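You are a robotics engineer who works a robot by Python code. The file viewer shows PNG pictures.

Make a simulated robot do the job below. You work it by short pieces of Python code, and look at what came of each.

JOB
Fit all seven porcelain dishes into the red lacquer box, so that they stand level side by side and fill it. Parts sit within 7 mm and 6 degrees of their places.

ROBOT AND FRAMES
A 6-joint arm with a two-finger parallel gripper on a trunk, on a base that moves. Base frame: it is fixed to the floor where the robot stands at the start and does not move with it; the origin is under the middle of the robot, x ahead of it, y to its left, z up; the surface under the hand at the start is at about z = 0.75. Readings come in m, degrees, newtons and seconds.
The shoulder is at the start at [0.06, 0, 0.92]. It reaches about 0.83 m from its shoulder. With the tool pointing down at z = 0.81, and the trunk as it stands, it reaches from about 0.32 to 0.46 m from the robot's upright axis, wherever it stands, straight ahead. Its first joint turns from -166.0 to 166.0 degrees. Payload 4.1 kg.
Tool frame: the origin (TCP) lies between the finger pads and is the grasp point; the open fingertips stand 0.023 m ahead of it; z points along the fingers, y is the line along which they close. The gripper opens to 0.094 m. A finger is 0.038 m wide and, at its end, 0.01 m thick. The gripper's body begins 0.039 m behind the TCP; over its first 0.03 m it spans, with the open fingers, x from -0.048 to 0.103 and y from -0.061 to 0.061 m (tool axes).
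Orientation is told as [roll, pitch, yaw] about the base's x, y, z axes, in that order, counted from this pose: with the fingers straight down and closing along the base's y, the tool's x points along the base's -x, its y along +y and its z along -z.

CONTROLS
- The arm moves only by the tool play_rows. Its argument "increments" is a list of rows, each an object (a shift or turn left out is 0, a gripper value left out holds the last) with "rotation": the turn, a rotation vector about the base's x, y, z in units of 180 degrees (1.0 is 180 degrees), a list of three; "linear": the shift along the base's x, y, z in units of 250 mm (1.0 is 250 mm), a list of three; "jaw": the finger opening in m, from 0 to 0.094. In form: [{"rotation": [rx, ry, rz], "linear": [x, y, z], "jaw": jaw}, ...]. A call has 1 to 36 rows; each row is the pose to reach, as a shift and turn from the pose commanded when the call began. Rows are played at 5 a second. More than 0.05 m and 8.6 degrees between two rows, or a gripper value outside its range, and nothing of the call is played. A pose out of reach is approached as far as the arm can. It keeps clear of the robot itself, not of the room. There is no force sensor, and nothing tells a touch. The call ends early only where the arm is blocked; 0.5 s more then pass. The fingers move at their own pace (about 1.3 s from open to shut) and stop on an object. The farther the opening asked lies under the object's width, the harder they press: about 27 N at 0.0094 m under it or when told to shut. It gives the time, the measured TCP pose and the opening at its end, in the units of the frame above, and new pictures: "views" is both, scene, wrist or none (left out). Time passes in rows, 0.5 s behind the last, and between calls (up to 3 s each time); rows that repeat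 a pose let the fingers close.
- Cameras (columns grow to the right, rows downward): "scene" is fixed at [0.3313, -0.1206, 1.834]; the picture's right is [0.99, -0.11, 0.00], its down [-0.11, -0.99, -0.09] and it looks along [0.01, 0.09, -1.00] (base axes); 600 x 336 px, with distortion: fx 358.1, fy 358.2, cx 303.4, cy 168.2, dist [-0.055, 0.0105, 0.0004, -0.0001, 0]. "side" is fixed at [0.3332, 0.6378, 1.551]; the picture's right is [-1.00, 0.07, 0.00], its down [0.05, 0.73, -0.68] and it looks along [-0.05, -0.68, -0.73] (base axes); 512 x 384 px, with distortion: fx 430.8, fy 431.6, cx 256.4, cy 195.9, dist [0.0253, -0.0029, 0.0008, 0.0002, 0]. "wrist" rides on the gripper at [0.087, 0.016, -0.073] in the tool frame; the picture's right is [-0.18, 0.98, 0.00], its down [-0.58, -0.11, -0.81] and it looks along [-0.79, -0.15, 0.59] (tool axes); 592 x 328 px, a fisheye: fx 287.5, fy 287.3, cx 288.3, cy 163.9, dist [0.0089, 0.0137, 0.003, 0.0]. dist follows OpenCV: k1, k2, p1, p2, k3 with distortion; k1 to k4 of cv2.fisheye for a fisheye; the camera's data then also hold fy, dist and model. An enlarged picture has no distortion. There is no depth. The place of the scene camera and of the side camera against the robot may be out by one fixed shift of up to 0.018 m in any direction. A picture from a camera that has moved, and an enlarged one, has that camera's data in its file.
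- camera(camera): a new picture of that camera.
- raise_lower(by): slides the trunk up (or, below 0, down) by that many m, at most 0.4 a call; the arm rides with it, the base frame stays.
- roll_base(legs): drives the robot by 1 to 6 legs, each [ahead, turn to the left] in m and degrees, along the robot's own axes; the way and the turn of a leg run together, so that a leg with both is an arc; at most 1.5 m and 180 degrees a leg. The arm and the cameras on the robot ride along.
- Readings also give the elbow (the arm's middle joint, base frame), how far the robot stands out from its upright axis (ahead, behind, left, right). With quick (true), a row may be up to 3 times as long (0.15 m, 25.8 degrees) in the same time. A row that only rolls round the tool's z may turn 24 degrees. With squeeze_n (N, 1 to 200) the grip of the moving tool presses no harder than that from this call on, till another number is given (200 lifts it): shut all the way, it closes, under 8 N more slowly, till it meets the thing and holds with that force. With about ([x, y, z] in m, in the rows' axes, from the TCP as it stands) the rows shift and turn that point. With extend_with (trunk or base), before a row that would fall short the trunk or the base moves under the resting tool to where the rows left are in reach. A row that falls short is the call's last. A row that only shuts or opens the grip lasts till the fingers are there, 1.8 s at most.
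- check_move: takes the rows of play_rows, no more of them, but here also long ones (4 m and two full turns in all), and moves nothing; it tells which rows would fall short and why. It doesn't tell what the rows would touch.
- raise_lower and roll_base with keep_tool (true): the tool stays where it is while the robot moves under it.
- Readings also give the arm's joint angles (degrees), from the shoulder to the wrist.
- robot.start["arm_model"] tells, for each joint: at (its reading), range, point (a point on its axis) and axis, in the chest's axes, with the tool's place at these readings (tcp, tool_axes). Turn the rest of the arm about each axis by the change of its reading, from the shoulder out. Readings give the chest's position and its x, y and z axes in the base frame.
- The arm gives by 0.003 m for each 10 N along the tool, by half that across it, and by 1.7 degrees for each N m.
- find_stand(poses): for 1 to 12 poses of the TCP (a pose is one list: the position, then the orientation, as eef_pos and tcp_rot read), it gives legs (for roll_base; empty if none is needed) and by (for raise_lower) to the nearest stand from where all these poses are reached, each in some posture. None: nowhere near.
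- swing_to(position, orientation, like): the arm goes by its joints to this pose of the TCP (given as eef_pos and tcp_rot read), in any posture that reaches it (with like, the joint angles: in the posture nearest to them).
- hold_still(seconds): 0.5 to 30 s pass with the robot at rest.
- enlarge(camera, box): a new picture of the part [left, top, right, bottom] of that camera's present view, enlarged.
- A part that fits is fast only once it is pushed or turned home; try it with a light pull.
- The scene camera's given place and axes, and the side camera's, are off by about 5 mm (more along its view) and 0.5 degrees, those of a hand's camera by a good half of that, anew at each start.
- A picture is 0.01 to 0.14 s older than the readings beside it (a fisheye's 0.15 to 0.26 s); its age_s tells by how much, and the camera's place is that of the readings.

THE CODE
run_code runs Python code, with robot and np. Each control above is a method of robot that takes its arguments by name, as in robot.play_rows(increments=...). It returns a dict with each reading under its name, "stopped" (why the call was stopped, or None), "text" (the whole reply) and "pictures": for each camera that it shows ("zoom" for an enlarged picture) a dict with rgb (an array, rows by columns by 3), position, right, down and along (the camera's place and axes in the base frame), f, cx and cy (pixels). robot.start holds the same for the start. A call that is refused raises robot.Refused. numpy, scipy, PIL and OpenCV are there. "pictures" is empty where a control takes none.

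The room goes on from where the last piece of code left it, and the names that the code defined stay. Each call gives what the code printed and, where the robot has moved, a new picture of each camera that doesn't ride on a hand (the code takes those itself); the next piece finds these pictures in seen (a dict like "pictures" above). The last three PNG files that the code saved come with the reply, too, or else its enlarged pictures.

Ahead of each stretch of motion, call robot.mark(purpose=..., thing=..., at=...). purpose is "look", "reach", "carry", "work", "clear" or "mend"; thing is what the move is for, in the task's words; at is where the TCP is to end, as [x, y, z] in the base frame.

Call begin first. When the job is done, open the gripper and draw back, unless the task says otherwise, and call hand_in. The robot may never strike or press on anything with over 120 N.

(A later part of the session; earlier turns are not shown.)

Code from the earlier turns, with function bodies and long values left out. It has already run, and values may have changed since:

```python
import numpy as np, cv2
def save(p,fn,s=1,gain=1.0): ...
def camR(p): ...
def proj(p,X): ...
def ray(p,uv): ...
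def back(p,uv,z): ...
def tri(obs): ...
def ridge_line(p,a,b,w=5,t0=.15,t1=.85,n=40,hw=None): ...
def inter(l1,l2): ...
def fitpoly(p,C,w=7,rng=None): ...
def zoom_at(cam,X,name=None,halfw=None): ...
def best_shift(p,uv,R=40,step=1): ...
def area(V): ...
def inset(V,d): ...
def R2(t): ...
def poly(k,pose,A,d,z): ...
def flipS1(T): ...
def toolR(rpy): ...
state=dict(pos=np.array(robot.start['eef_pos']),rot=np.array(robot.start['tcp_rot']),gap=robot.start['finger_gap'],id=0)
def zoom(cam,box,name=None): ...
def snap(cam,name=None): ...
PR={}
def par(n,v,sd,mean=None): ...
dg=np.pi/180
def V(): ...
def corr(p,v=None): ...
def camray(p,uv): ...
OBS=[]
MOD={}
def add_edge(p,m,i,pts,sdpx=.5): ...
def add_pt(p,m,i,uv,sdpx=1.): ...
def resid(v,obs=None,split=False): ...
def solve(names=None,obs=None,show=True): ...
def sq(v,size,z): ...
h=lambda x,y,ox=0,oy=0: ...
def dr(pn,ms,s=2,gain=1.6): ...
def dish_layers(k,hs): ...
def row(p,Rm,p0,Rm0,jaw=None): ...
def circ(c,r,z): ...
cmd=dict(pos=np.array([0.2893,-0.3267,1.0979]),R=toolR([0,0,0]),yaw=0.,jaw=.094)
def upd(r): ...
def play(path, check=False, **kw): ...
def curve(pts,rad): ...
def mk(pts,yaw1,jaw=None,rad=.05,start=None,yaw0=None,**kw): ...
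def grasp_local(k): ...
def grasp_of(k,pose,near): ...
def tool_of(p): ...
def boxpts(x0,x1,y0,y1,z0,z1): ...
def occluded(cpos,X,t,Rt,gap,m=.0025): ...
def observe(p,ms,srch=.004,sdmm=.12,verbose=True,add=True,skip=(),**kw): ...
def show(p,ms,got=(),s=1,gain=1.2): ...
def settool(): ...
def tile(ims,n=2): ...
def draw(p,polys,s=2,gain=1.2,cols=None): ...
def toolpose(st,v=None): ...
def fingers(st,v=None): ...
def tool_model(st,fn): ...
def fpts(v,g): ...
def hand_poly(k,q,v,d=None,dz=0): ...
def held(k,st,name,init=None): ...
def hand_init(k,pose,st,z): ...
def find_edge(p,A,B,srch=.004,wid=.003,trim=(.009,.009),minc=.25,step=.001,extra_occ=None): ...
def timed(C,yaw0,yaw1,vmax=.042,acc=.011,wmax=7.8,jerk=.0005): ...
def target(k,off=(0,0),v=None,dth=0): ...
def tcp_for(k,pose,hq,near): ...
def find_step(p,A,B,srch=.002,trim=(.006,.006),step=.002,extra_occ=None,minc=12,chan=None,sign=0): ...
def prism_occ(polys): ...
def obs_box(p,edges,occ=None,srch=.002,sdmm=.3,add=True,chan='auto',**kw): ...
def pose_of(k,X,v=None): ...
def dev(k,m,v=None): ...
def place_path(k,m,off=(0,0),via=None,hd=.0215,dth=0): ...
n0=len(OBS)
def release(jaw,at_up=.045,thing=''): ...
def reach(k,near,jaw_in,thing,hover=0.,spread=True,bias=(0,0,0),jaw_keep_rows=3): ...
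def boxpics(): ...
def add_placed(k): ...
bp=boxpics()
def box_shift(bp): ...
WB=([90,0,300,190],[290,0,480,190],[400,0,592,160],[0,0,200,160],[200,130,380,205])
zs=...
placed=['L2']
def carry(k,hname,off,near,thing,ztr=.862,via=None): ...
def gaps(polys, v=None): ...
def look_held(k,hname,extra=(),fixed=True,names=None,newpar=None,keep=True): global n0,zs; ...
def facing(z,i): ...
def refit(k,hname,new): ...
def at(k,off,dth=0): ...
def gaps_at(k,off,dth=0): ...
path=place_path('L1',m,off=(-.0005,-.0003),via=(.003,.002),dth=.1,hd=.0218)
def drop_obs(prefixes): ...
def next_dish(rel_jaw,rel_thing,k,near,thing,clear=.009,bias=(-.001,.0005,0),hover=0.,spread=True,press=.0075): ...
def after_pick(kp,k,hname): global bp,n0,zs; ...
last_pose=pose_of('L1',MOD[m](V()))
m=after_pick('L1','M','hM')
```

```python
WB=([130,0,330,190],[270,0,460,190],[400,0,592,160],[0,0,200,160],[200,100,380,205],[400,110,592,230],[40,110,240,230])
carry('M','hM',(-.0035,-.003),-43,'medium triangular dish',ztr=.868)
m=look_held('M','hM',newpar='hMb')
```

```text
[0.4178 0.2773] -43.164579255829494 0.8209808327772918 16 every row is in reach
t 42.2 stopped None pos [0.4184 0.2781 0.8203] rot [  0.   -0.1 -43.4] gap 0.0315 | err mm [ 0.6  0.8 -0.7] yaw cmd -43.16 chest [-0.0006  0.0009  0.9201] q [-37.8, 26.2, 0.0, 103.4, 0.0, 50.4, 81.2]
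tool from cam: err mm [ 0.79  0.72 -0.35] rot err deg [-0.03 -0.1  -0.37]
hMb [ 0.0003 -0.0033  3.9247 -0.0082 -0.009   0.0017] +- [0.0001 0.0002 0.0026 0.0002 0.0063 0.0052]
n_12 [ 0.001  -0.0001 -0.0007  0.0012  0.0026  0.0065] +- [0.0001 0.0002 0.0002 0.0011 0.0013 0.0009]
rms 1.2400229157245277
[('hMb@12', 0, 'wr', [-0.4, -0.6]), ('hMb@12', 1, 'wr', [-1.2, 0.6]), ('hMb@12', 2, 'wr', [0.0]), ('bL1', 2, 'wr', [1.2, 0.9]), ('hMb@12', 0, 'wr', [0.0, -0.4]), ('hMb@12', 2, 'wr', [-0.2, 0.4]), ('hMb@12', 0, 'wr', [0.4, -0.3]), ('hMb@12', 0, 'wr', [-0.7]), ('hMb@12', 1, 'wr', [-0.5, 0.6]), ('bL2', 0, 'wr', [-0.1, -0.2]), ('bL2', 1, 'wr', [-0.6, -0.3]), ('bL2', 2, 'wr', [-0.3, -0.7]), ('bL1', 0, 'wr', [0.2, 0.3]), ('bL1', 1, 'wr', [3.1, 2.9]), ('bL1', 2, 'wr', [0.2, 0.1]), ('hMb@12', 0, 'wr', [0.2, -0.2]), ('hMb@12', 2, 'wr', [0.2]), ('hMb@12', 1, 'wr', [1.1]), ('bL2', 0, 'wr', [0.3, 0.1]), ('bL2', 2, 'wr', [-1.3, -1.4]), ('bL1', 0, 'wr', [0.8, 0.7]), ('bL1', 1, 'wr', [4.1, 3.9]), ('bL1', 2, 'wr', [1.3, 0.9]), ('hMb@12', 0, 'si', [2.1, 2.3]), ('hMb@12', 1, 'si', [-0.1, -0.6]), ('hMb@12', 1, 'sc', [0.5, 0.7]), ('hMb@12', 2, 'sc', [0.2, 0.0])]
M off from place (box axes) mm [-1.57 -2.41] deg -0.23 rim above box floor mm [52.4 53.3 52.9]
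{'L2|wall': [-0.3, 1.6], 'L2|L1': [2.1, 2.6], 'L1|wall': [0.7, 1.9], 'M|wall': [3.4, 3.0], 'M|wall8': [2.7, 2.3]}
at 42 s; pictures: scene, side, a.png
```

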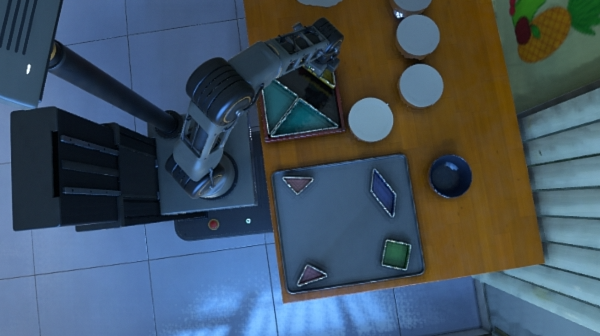

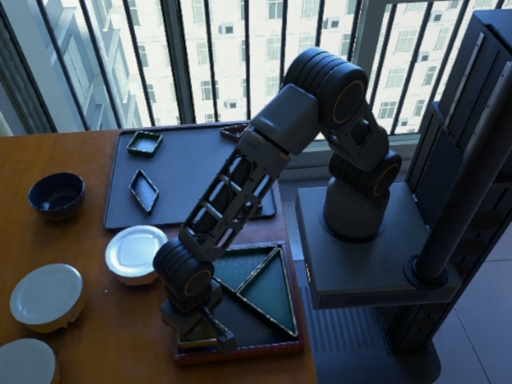

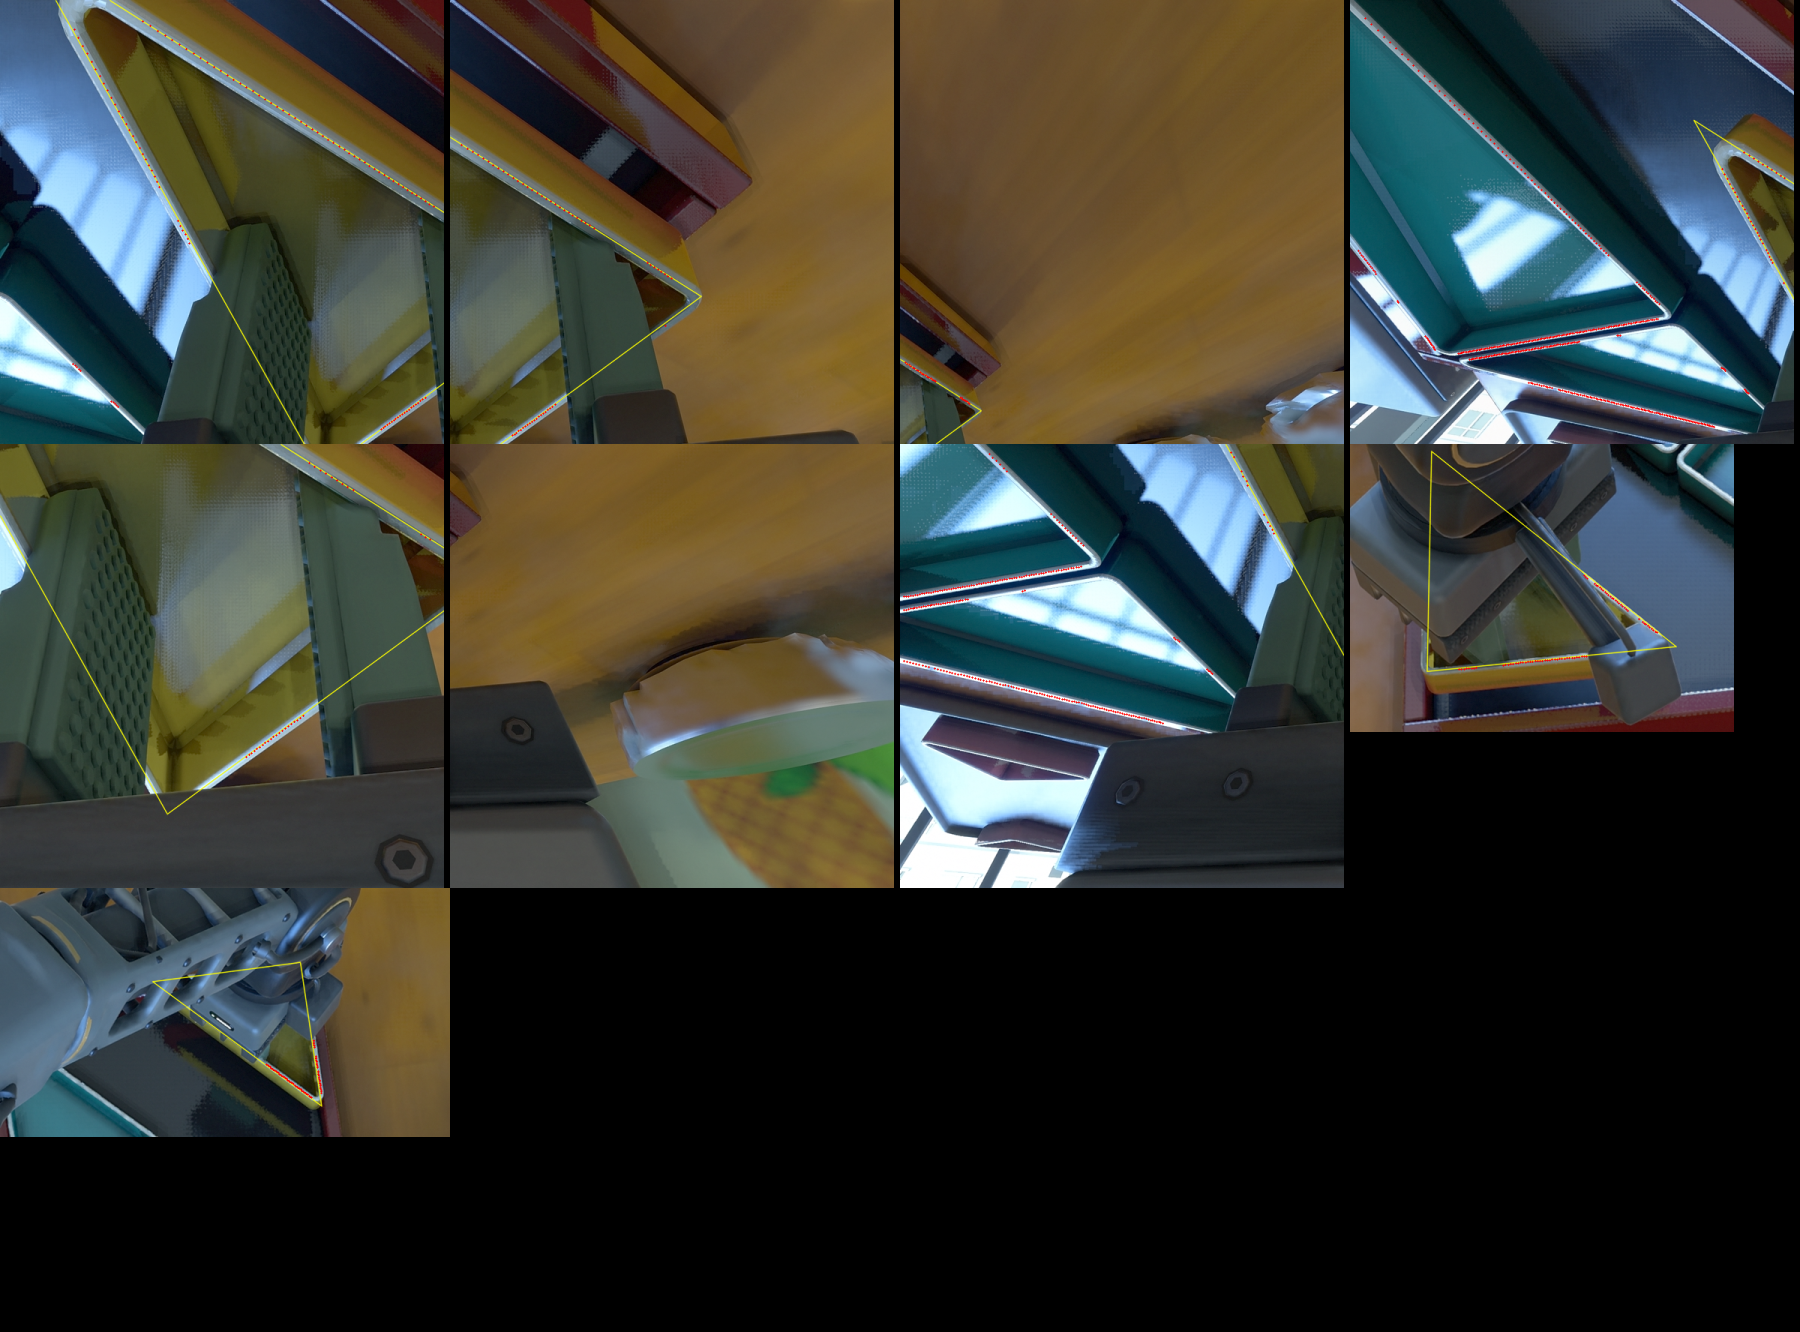

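```python
def prune(th=2.6):
    r=resid(V(),OBS[n0:],True);bad=[o for o,x in zip(OBS[n0:],r) if np.abs(x).max()>th];print('pruned',[(o['m'],o['i'],o['p']['cam']) for o in bad])
    OBS[n0:]=[o for o in OBS[n0:] if not any(o is b for b in bad)]
def again(k,hn,m):
    solve([hn,'n_%d'%state['id']],OBS[n0:]);dev(k,m);print({n:g for n,g in gaps({**{j:MOD['b'+j](V()) for j in placed},k:MOD[m](V())}).items() if k in n})
prune();again('M','hMb',m)
path=place_path('M',m,off=(.0003,.0003),via=(-.002,-.002),dth=-.1,hd=.0215)
robot.mark(purpose='carry',thing='medium triangular dish',at=[float(x) for x in path[-1][0]])
play(path)
m=look_held('M','hMb',newpar='hMc');prune();again('M','hMc',m)
```

```text
pruned [('bL1', 1, 'wrist'), ('bL1', 1, 'wrist')]
hMb [ 0.0004 -0.0034  3.9261 -0.0083 -0.008  -0.0012] +- [0.0001 0.0002 0.0026 0.0002 0.0063 0.0052]
n_12 [ 0.001   0.     -0.0009 -0.0022  0.0022  0.0065] +- [0.0001 0.0002 0.0002 0.0012 0.0013 0.0009]
rms 0.5040601137092793
M off from place (box axes) mm [-1.64 -2.41] deg -0.15 rim above box floor mm [52.1 52.6 53. ]
{'M|wall': [3.3, 3.1], 'M|wall8': [2.7, 2.4]}
M off from place (box axes) mm [-1.64 -2.41] deg -0.15 rim above box floor mm [52.1 52.6 53. ]
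shift mm [1.84 2.77] dz -31.1 dyaw 0.05 top 0.009050248291590068
t 44.0 stopped None pos [0.42   0.2795 0.7886] rot [  0.    0.  -43.2] gap 0.0315 | err mm [ 0.3 -0.5 -1.3] yaw cmd -43.11 chest [-0.0005  0.001   0.9201] q [-37.8, 29.8, 0.0, 103.8, 0.0, 46.3, 81.1]
tool from cam: err mm [-0.11 -0.83 -0.33] rot err deg [-0.03 -0.06 -0.28]
hMc [ 0.0004 -0.0035  3.9259 -0.0084 -0.0119 -0.0033] +- [0.0001 0.0002 0.0026 0.0002 0.0063 0.0054]
n_13 [ 0.0016  0.0003 -0.0003  0.0006 -0.0007  0.0033] +- [0.0001 0.0002 0.0002 0.001  0.0017 0.0012]
rms 0.5746186983091239
[('hMc@13', 0, 'wr', [-0.3, -0.4]), ('hMc@13', 1, 'wr', [-1.1, 0.8]), ('hMc@13', 2, 'wr', [-0.1]), ('hMc@13', 0, 'wr', [0.1, -0.3]), ('hMc@13', 2, 'wr', [-0.3, 0.6]), ('hMc@13', 0, 'wr', [0.5, -0.1]), ('hMc@13', 0, 'wr', [-0.5]), ('hMc@13', 1, 'wr', [-0.6, 0.1]), ('bL2', 0, 'wr', [-0.2, -0.3]), ('bL2', 2, 'wr', [-0.1, -0.4]), ('bL1', 0, 'wr', [-0.2, -0.4]), ('bL1', 1, 'wr', [0.4, 0.9]), ('bL1', 2, 'wr', [0.6]), ('hMc@13', 0, 'wr', [0.4, -0.1]), ('hMc@13', 2, 'wr', [0.2]), ('hMc@13', 1, 'wr', [1.1]), ('bL2', 0, 'wr', [0.2, -0.1]), ('bL2', 2, 'wr', [-0.8, -0.9]), ('bL1', 0, 'wr', [0.3, 0.3]), ('bL1', 1, 'wr', [0.5, 0.8]), ('bL1', 2, 'wr', [1.2]), ('hMc@13', 0, 'si', [1.2, 1.1]), ('hMc@13', 1, 'si', [0.0, 0.0]), ('hMc@13', 1, 'sc', [0.8, 0.4]), ('hMc@13', 2, 'sc', [-0.1, 0.6])]
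M off from place (box axes) mm [-0.07 -1.01] deg -0.20 rim above box floor mm [21.6 22.  22.7]
{'L2|wall': [-0.3, 1.6], 'L2|L1': [2.1, 2.6], 'L1|wall': [0.7, 1.9], 'M|wall': [2.0, 1.6], 'M|wall8': [1.1, 0.8]}
pruned []
hMc [ 0.0004 -0.0035  3.9259 -0.0084 -0.0119 -0.0033] +- [0.0001 0.0002 0.0026 0.0002 0.0063 0.0054]
n_13 [ 0.0016  0.0003 -0.0003  0.0006 -0.0007  0.0033] +- [0.0001 0.0002 0.0002 0.001  0.0017 0.0012]
rms 0.574619008858708
M off from place (box axes) mm [-0.07 -1.01] deg -0.20 rim above box floor mm [21.6 22.  22.7]
{'M|wall': [2.0, 1.6], 'M|wall8': [1.1, 0.8]}
at 44 s; pictures: scene, side, a.png
```

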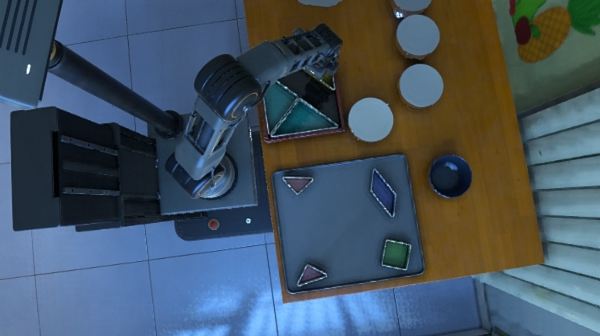

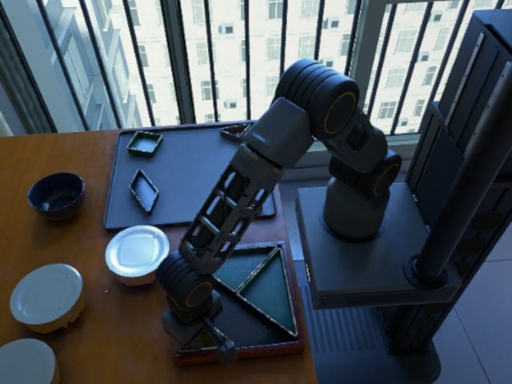

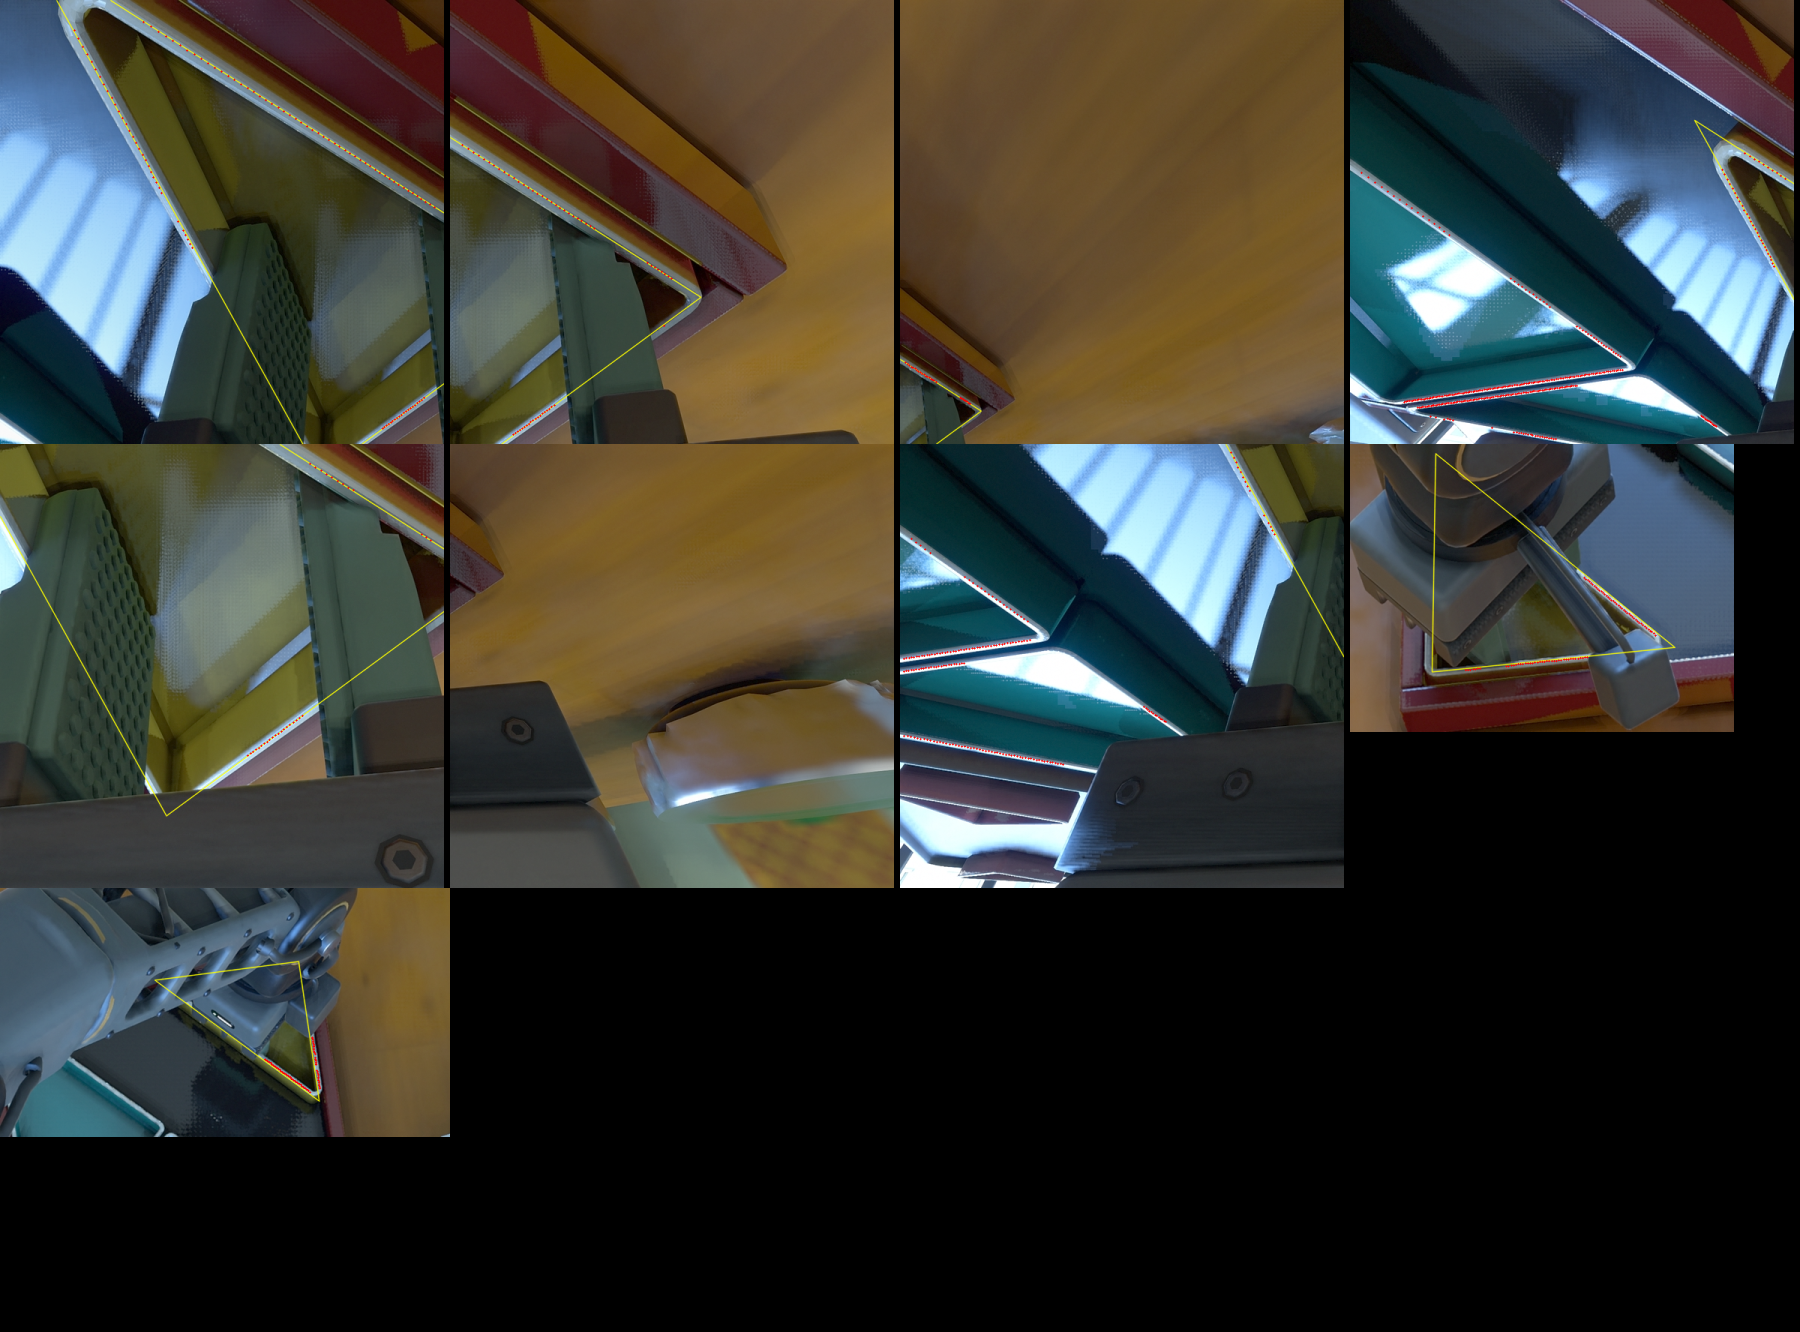

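```python
def next_dish(rel_jaw,rel_thing,k,near,thing,clear=.009,bias=(-.0005,.0003,.0005),hover=0.,spread=True,press=.008,snug=None,zt_=.862):
    xy,yw,jw=grasp_of(k,PR['p_'+k][0],near);g=np.r_[xy,PR['zr'][0][0]+.010]+np.array(bias);c0=cmd['pos'].copy();jin=max(0,round(jw-clear,4))
    if snug is not None: c0=c0+np.r_[R2(PR['box'][0][2])@np.array(snug),0]
    path=mk([np.r_[c0[:2],zt_],np.r_[g[:2],zt_],g+[0,0,hover]],yw,jin,rad=[(.04,.10),(.10,.04-hover*.4)],start=c0)
    path=[(p,y,rel_jaw if i<3 else j) for i,(p,y,j) in enumerate(path)]
    if spread: path+=[(path[-1][0],yw,round(jw+press,4))]
    txt=play(path,check=True);print(k,g,yw,jw,len(path),txt);assert 'every row' in txt
    if snug is not None:
        robot.mark(purpose='carry',thing=rel_thing,at=[float(x) for x in c0]);play([(cmd['pos']*.35+c0*.65,cmd['yaw'],None),(c0,cmd['yaw'],None)])
    robot.mark(purpose='clear',thing=rel_thing,at=[float(x) for x in c0]);play([(c0,cmd['yaw'],rel_jaw)])
    robot.mark(purpose='reach',thing=thing,at=[float(x) for x in g]);play(path)
last_pose=target('M',(.0004,.0004))
next_dish(.021,'medium triangular dish','P',-58,'parallelogram dish',snug=(.0008,.002),zt_=.868)
m=after_pick('M','P','hP')
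```

```text
P [ 0.5614 -0.1089  0.7852] -58.00983877927669 0.027292226496866422 19 every row is in reach
t 44.7 stopped None pos [0.4217 0.281  0.7884] rot [  0.   -0.1 -43.2] gap 0.0315 | err mm [ 1.3 -1.1 -1.5] yaw cmd -43.11 chest [-0.0006  0.0009  0.9202] q [-37.9, 30.0, 0.0, 103.5, -0.1, 46.5, 81.2]
t 45.5 stopped None pos [0.4218 0.2811 0.7883] rot [  0.   -0.1 -43.2] gap 0.0218 | err mm [ 1.4 -1.  -1.6] yaw cmd -43.11 chest [-0.0006  0.0009  0.9201] q [-37.9, 30.0, 0.0, 103.4, -0.1, 46.5, 81.3]
t 54.2 stopped None pos [ 0.5623 -0.111   0.7849] rot [ -0.3   0.  -57.7] gap 0.0284 | err mm [ 0.9 -2.1 -0.3] yaw cmd -58.01 chest [-0.0006  0.0008  0.9201] q [12.2, 39.3, 0.0, 88.3, -0.2, 52.5, 45.7]
tool from cam: err mm [ 0.8   0.46 -0.42] rot err deg [-0.14  0.13  0.17]
box corner shifts mm [[-0.04, -0.0], [0.02, -0.01], [-0.01, -0.01], [-0.04, -0.01]]
b_L2 [0.2746 0.2004 2.3993] +- [0.     0.0001 0.0009]
b_L1 [ 0.3506  0.1288 -2.3165] +- [0.0001 0.0001 0.0012]
b_M [0.4197 0.2786 3.1712] +- [0.0001 0.0001 0.0017]
rms 0.6808533088499422
L2 off from place (box axes) mm [-0.11  1.05] deg 0.53 rim above box floor mm [21.6 21.6 21.6]
L1 off from place (box axes) mm [-0.03  0.41] deg 0.33 rim above box floor mm [21.6 21.6 21.6]
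M off from place (box axes) mm [0.67 0.89] deg -0.25 rim above box floor mm [21.6 21.6 21.6]
{'L2|wall': [-0.2, 1.7], 'L2|L1': [2.1, 2.5], 'L1|wall': [0.7, 1.8], 'M|wall': [0.1, -0.3], 'M|wall8': [0.5, 0.1]}
expected in hand [ 0.0005 -0.0006 -0.7884 -0.0101  0.      0.    ]
hP [-0.0007  0.0001 -0.7876 -0.01    0.001  -0.0029] +- [0.0002 0.0001 0.0027 0.0003 0.0068 0.0047]
n_16 [ 0.0006 -0.0006 -0.     -0.0001 -0.0002 -0.0005] +- [0.0002 0.0003 0.0004 0.0021 0.0021 0.0019]
rms 0.46737898565235614
[(0, 'wr', [0.2, 0.5]), (2, 'wr', [-0.1]), (2, 'wr', [-0.1]), (3, 'wr', [0.3, -0.2]), (2, 'wr', [0.3]), (3, 'wr', [0.3]), (0, 'si', [-0.3, 0.2]), (3, 'si', [0.8, -0.3]), (1, 'sc', [0.5, 0.6]), (2, 'sc', [1.1])]
at 59 s; pictures: scene, side, a.png
```

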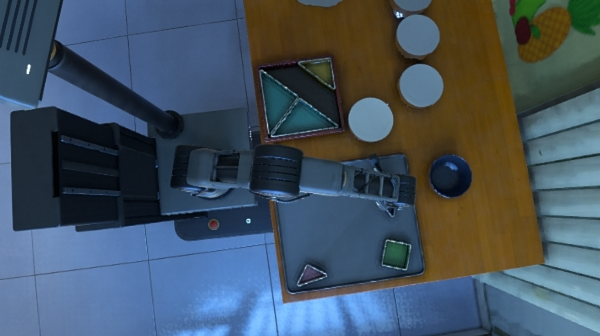

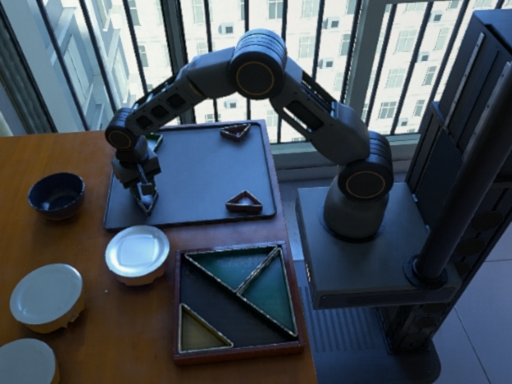

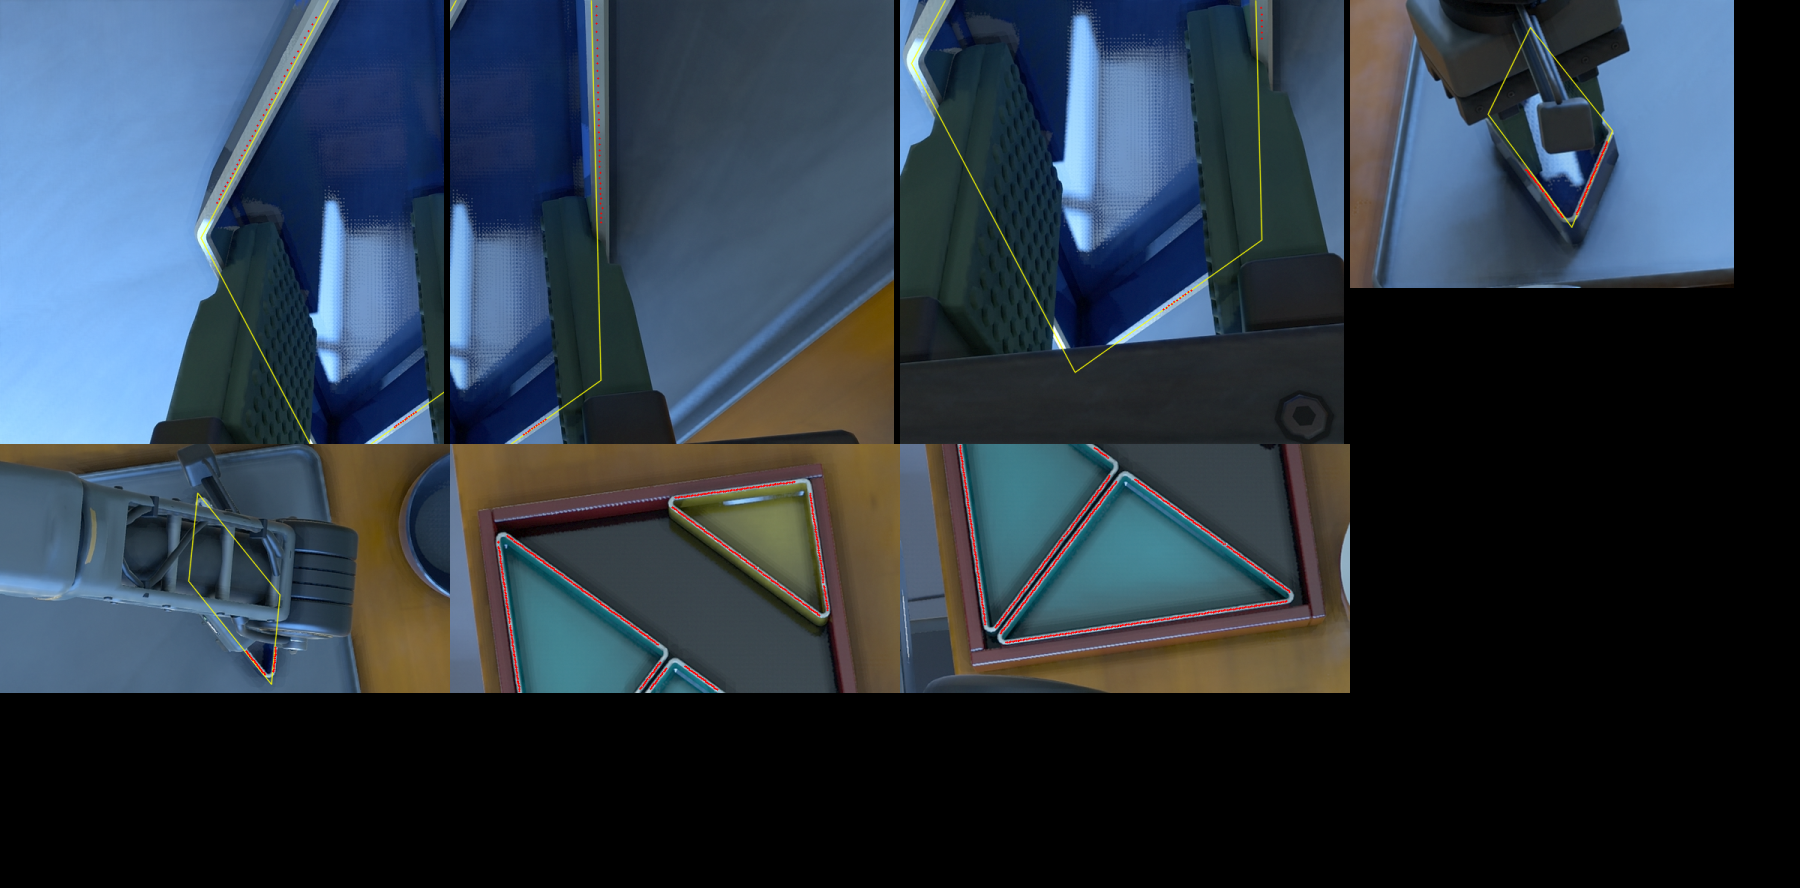

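```python
print(gaps_at('P',(.0033,-.0023)),gaps_at('P',(0,.0005)))
WB=([130,0,330,190],[270,0,460,190],[400,0,592,160],[0,0,200,160],[200,100,380,205],[40,110,240,230])
carry('P','hP',(.0033-.001,-.0023),2,'parallelogram dish',ztr=.872)
m=look_held('P','hP',newpar='hPb');prune();again('P','hPb',m)
```

```text
{'L2|P': [2.2, 2.7], 'M|P': [2.5, 2.3], 'P|wall': [3.1, 3.1]} {'L2|P': [1.9, 2.4], 'M|P': [2.9, 2.7], 'P|wall': [0.3, 0.3]}
[0.3209 0.2812] 2.0673768139122615 0.8224677222010408 19 every row is in reach
t 64.7 stopped None pos [0.3204 0.2816 0.821 ] rot [ 0.1 -0.1  1.9] gap 0.0284 | err mm [-0.5  0.4 -1.5] yaw cmd 2.07 chest [-0.0006  0.0009  0.9201] q [-47.2, 15.5, 0.0, 119.4, 0.0, 44.9, 45.3]
tool from cam: err mm [-1.46 -0.57 -1.54] rot err deg [ 0.04 -0.09 -0.26]
hPb [-0.0012 -0.0001 -0.7875 -0.0096  0.0025 -0.0044] +- [0.0001 0.0001 0.0013 0.0002 0.0056 0.0027]
n_17 [ 0.0018  0.0009  0.0001  0.0013 -0.0034  0.0024] +- [0.0001 0.0001 0.0002 0.0012 0.0015 0.0009]
rms 3.874355176675738
[('hPb@17', 0, 'wr', [-2.1, -0.2]), ('hPb@17', 2, 'wr', [-0.2]), ('bL2', 0, 'wr', [-0.8, -2.0]), ('bL2', 2, 'wr', [0.3, 0.3]), ('bL1', 0, 'wr', [-0.9, -0.9]), ('bL1', 2, 'wr', [0.3, 0.2]), ('hPb@17', 2, 'wr', [-0.3]), ('hPb@17', 3, 'wr', [0.3, 0.5]), ('hPb@17', 3, 'wr', [-0.2, -0.1]), ('bL2', 1, 'wr', [-0.2, -0.7]), ('bL2', 2, 'wr', [-0.7, -0.6]), ('bL1', 0, 'wr', [-0.7, -0.4]), ('bL1', 1, 'wr', [-0.0, 0.1]), ('hPb@17', 2, 'wr', [0.1]), ('hPb@17', 3, 'wr', [0.5]), ('hPb@17', 0, 'wr', [0.1]), ('bL2', 0, 'wr', [-0.8, -1.4]), ('bL2', 2, 'wr', [-0.9, -0.8]), ('bL1', 0, 'wr', [0.0, -0.0]), ('bL1', 1, 'wr', [-0.4, -0.3]), ('bL1', 2, 'wr', [0.2, -0.3]), ('hPb@17', 0, 'si', [0.1, 0.5]), ('hPb@17', 1, 'si', [0.4]), ('hPb@17', 2, 'si', [-0.3, 0.6]), ('hPb@17', 3, 'si', [0.2, -0.4]), ('hPb@17',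 0, 'sc', [18.6, 19.5]), ('hPb@17', 1, 'sc', [0.4, 0.8]), ('hPb@17', 2, 'sc', [1.0, 1.7])]
P off from place (box axes) mm [ 2.22 -2.12] deg -0.13 rim above box floor mm [52.  52.2 53.2 52.9]
{'L2|P': [1.6, 2.3], 'L2|wall': [-0.2, 1.7], 'L2|L1': [2.1, 2.5], 'L1|wall': [0.7, 1.8], 'M|wall': [0.1, -0.3], 'M|P': [3.2, 3.1], 'M|wall8': [0.5, 0.1], 'P|wall': [3.0, 2.8]}
pruned [('hPb@17', 0, 'scene')]
hPb [-0.0011 -0.0002 -0.7896 -0.0092  0.0017  0.0008] +- [0.0001 0.0001 0.0013 0.0002 0.0055 0.0027]
n_17 [ 0.0019  0.0012  0.0002  0.0007 -0.0008  0.0005] +- [0.0001 0.0001 0.0002 0.0012 0.0015 0.0008]
rms 0.4856799949182226
P off from place (box axes) mm [ 2.42 -1.98] deg -0.35 rim above box floor mm [53.  52.9 53.1 53.2]
{'L2|P': [1.8, 2.8], 'M|P': [3.0, 3.1], 'P|wall': [3.0, 2.4]}
at 67 s; pictures: scene, side, a.png
```

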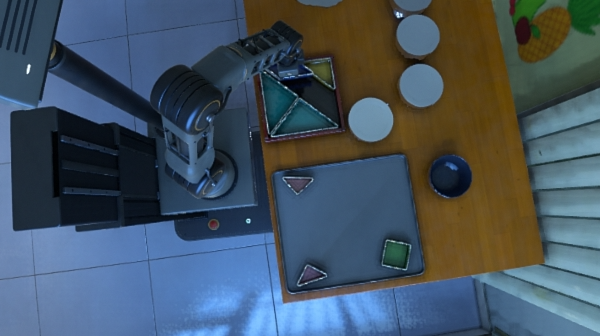

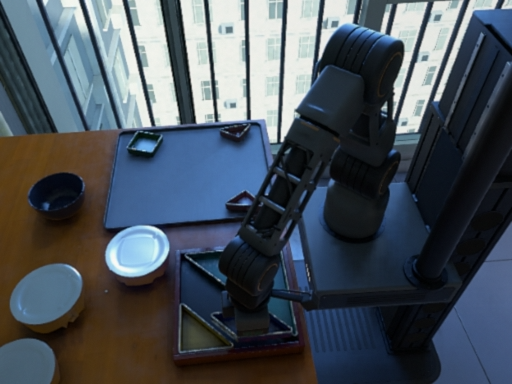

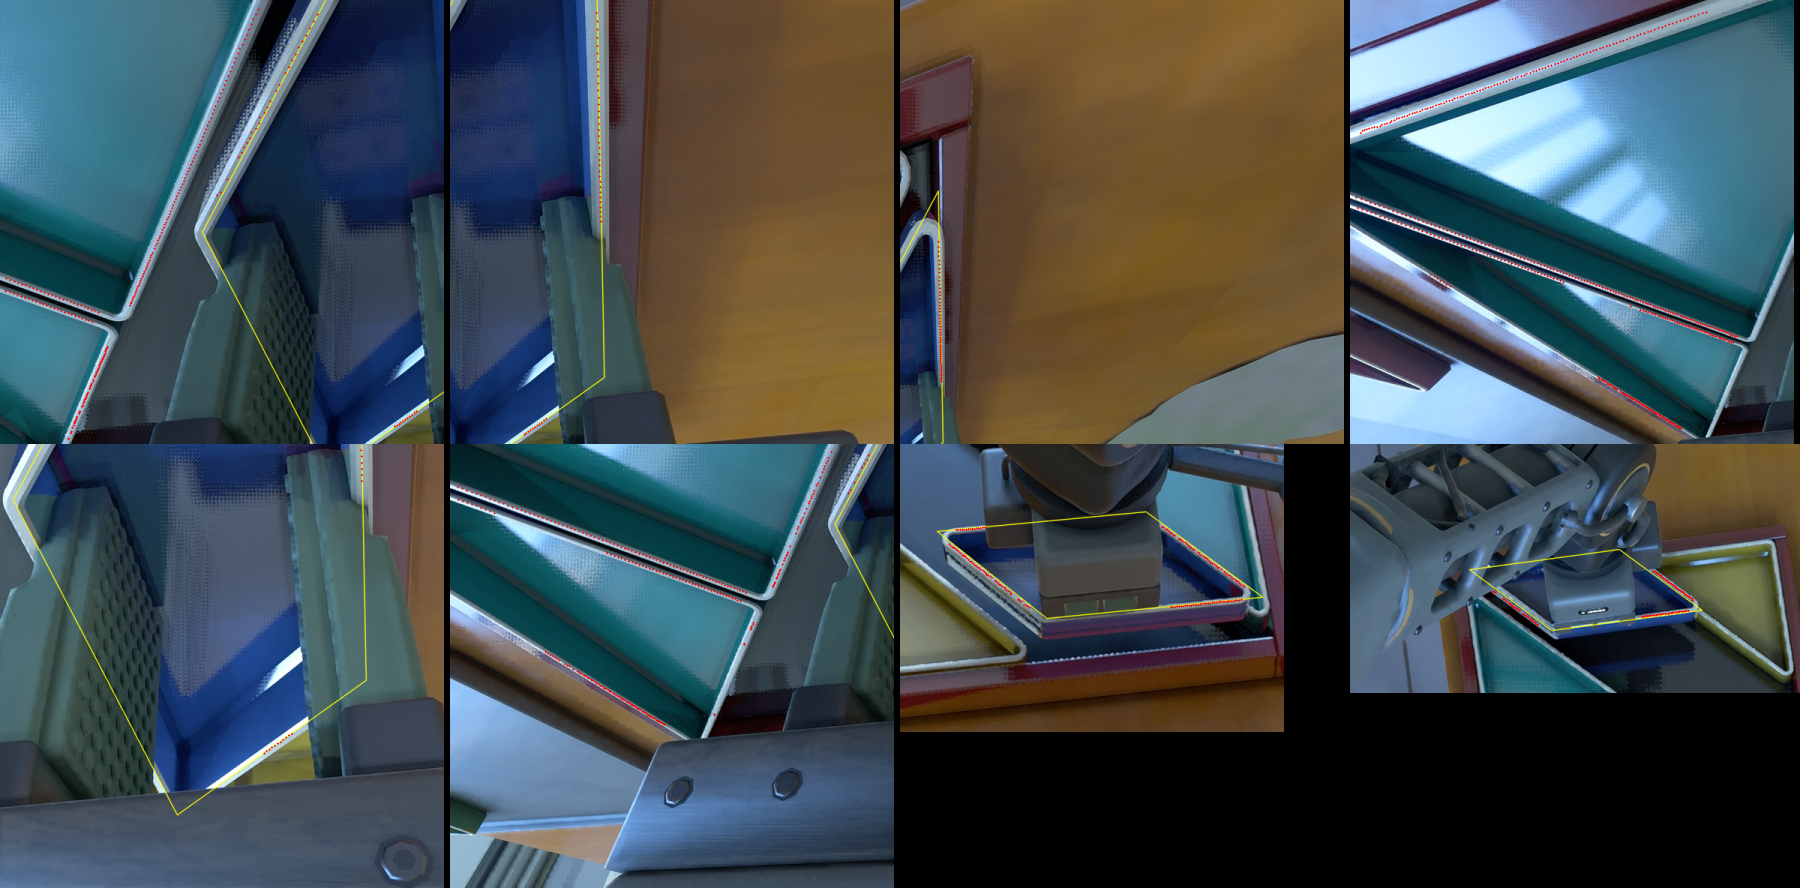

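```python
path=place_path('P',m,off=(0.0,.001),via=(.0028,-.002),dth=-.1,hd=.0218)
robot.mark(purpose='carry',thing='parallelogram dish',at=[float(x) for x in path[-1][0]])
play(path)
WBs=WB;WB=([130,0,330,190],[270,0,460,190],[200,100,380,205])
m=look_held('P','hPb',newpar='hPc');prune();again('P','hPc',m);WB=WBs
```

```text
P off from place (box axes) mm [ 2.42 -1.98] deg -0.35 rim above box floor mm [53.  52.9 53.1 53.2]
shift mm [-2.52  2.9 ] dz -31.2 dyaw 0.25 top 0.009247332714202083
t 68.8 stopped None pos [0.3184 0.2834 0.791 ] rot [ 0.1 -0.1  2.3] gap 0.0284 | err mm [-0.  -0.7 -0.2] yaw cmd 2.31 chest [-0.0006  0.0009  0.9201] q [-47.6, 19.6, 0.0, 120.2, 0.0, 40.1, 45.3]
tool from cam: err mm [1.13 0.95 0.05] rot err deg [ 0.04 -0.05 -0.04]
hPc [-0.001  -0.0002 -0.7915 -0.0093  0.0018  0.0028] +- [0.0001 0.0001 0.0015 0.0002 0.0059 0.0031]
n_18 [ 0.0007 -0.0003 -0.0009  0.0004  0.0001  0.0014] +- [0.0002 0.0001 0.0002 0.002  0.0024 0.0012]
rms 0.4132157109492836
[('hPc@18', 0, 'wr', [-0.3, -0.3]), ('hPc@18', 2, 'wr', [-0.1]), ('bL2', 0, 'wr', [-0.8, -0.2]), ('bL2', 2, 'wr', [-0.5]), ('bL1', 0, 'wr', [-0.6]), ('bL1', 2, 'wr', [0.0]), ('hPc@18', 2, 'wr', [-0.2]), ('hPc@18', 3, 'wr', [0.2, -0.4]), ('hPc@18', 2, 'wr', [0.3]), ('hPc@18', 3, 'wr', [0.6]), ('hPc@18', 0, 'si', [0.3, 0.4]), ('hPc@18', 1, 'si', [-0.1]), ('hPc@18', 2, 'si', [-0.4, 0.3]), ('hPc@18', 3, 'si', [0.4, -0.1]), ('hPc@18', 0, 'sc', [0.6, 0.2]), ('hPc@18', 1, 'sc', [0.8, 0.3]), ('hPc@18', 2, 'sc', [0.7, 0.2])]
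P off from place (box axes) mm [1.48 1.04] deg 0.06 rim above box floor mm [22.5 22.2 22.  22.3]
{'L2|P': [3.3, 3.8], 'L2|wall': [-0.2, 1.7], 'L2|L1': [2.1, 2.5], 'L1|wall': [0.7, 1.8], 'M|wall': [0.1, -0.3], 'M|P': [1.5, 1.1], 'M|wall8': [0.5, 0.1], 'P|wall': [-0.2, -0.1]}
pruned []
hPc [-0.001  -0.0002 -0.7915 -0.0093  0.0018  0.0028] +- [0.0001 0.0001 0.0015 0.0002 0.0059 0.0031]
n_18 [ 0.0007 -0.0003 -0.0009  0.0004  0.0001  0.0014] +- [0.0002 0.0001 0.0002 0.002  0.0024 0.0012]
rms 0.4132157109492836
P off from place (box axes) mm [1.48 1.04] deg 0.06 rim above box floor mm [22.5 22.2 22.  22.3]
{'L2|P': [3.3, 3.8], 'M|P': [1.5, 1.1], 'P|wall': [-0.2, -0.1]}
at 70 s; pictures: scene, side, a.png
```

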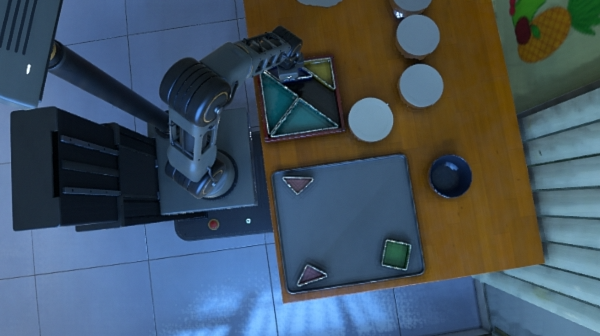

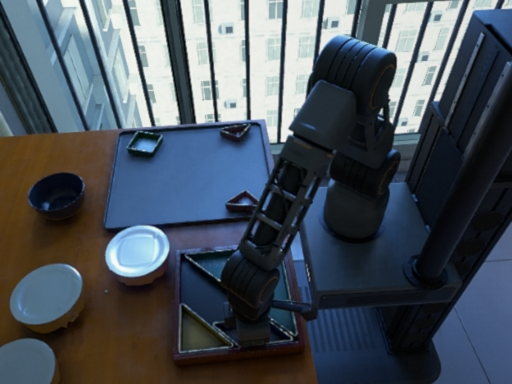

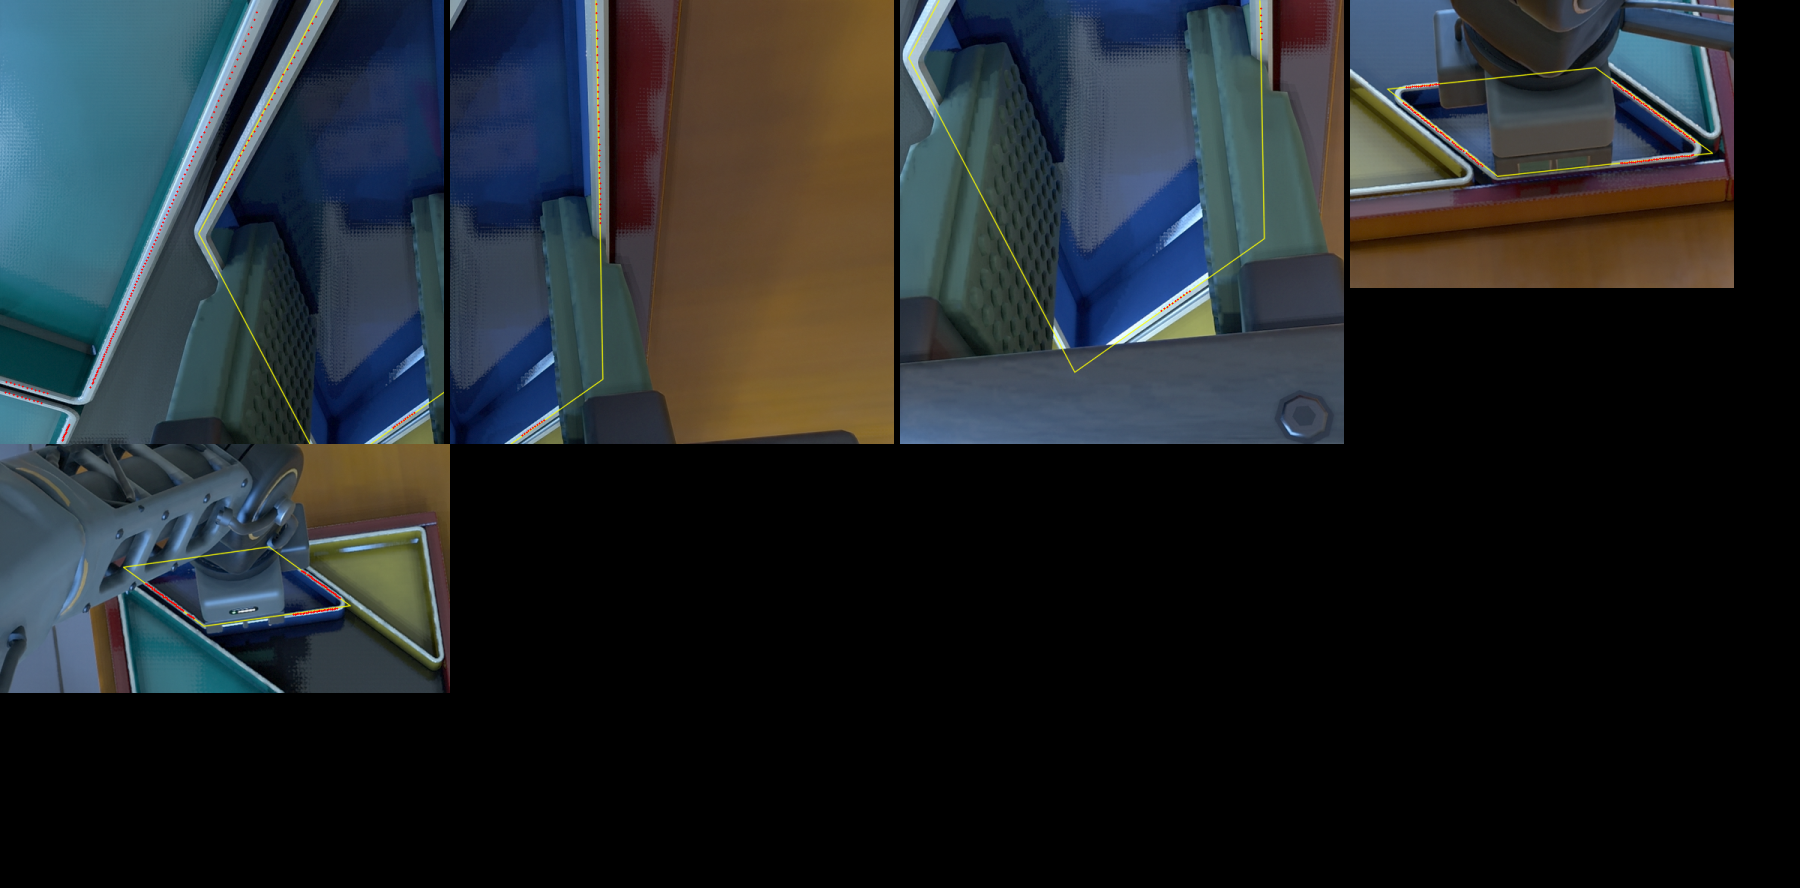

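```python
last_pose=pose_of('P',MOD[m](V()))
next_dish(.019,'parallelogram dish','S1',-8,'small triangular dish',clear=.0058,bias=(-.0008,.0003,.0008))
m=after_pick('P','S1','hS1')
```

```text
S1 [ 0.3142 -0.0521  0.7855] -7.999071623299699 0.006676793603611356 17 every row is in reach
t 73.4 stopped None pos [0.3184 0.2836 0.7909] rot [ 0.1 -0.1  2.3] gap 0.0185 | err mm [-0.  -0.5 -0.3] yaw cmd 2.31 chest [-0.0006  0.0009  0.9201] q [-47.6, 19.6, 0.0, 120.2, 0.0, 40.1, 45.3]
t 81.7 stopped None pos [ 0.3159 -0.0526  0.7852] rot [-0.1  0.  -8.1] gap 0.009 | err mm [ 1.7 -0.5 -0.3] yaw cmd -8.00 chest [-0.0006  0.0008  0.9201] q [11.8, 3.1, 0.0, 145.2, -0.2, 31.7, -3.5]
tool from cam: err mm [ 0.43 -1.11  0.12] rot err deg [-0.04  0.04 -0.26]
box corner shifts mm [[-0.02, -0.01], [0.0, -0.0], [-0.03, -0.0], [-0.02, -0.01]]
b_L2 [0.2745 0.2004 2.3999] +- [0.     0.0001 0.0009]
b_L1 [ 0.3506  0.1289 -2.3167] +- [0.0001 0.0001 0.0012]
b_M [0.4198 0.2786 3.1702] +- [0.0001 0.0001 0.0017]
b_P [ 0.3192  0.2847 -0.7504] +- [0.0001 0.0001 0.0013]
rms 0.5873825015386454
L2 off from place (box axes) mm [-0.21  1.14] deg 0.56 rim above box floor mm [21.6 21.6 21.6]
L1 off from place (box axes) mm [-0.02  0.46] deg 0.32 rim above box floor mm [21.6 21.6 21.6]
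M off from place (box axes) mm [0.75 0.85] deg -0.30 rim above box floor mm [21.6 21.6 21.6]
P off from place (box axes) mm [1.4 1.2] deg 0.06 rim above box floor mm [21.6 21.6 21.6 21.6]
{'L2|P': [3.4, 3.9], 'L2|wall': [-0.4, 1.6], 'L2|L1': [2.1, 2.7], 'L1|wall': [0.8, 1.9], 'M|wall': [0.2, -0.3], 'M|P': [1.5, 1.1], 'M|wall8': [0.4, -0.1], 'P|wall': [-0.4, -0.3]}
expected in hand [ 0.0003 -0.0003  0.7899 -0.0109  0.      0.    ]
hS1 [-0.0005 -0.0006  0.7456 -0.0116  0.0012  0.0012] +- [0.0003 0.0001 0.0049 0.0007 0.0067 0.0053]
n_20 [ 0.0002 -0.0001  0.0001  0.      0.0001  0.0001] +- [0.0004 0.0005 0.0005 0.0021 0.0021 0.0021]
rms 0.23723158861323815
[(1, 'wr', [-0.1]), (2, 'wr', [-0.2, 0.3]), (1, 'wr', [-0.2]), (2, 'wr', [-0.1]), (1, 'wr', [0.5]), (2, 'wr', [0.2]), (1, 'si', [0.1, -0.3]), (2, 'si', [-0.2, 0.0])]
at 82 s; pictures: scene, side, a.png
```

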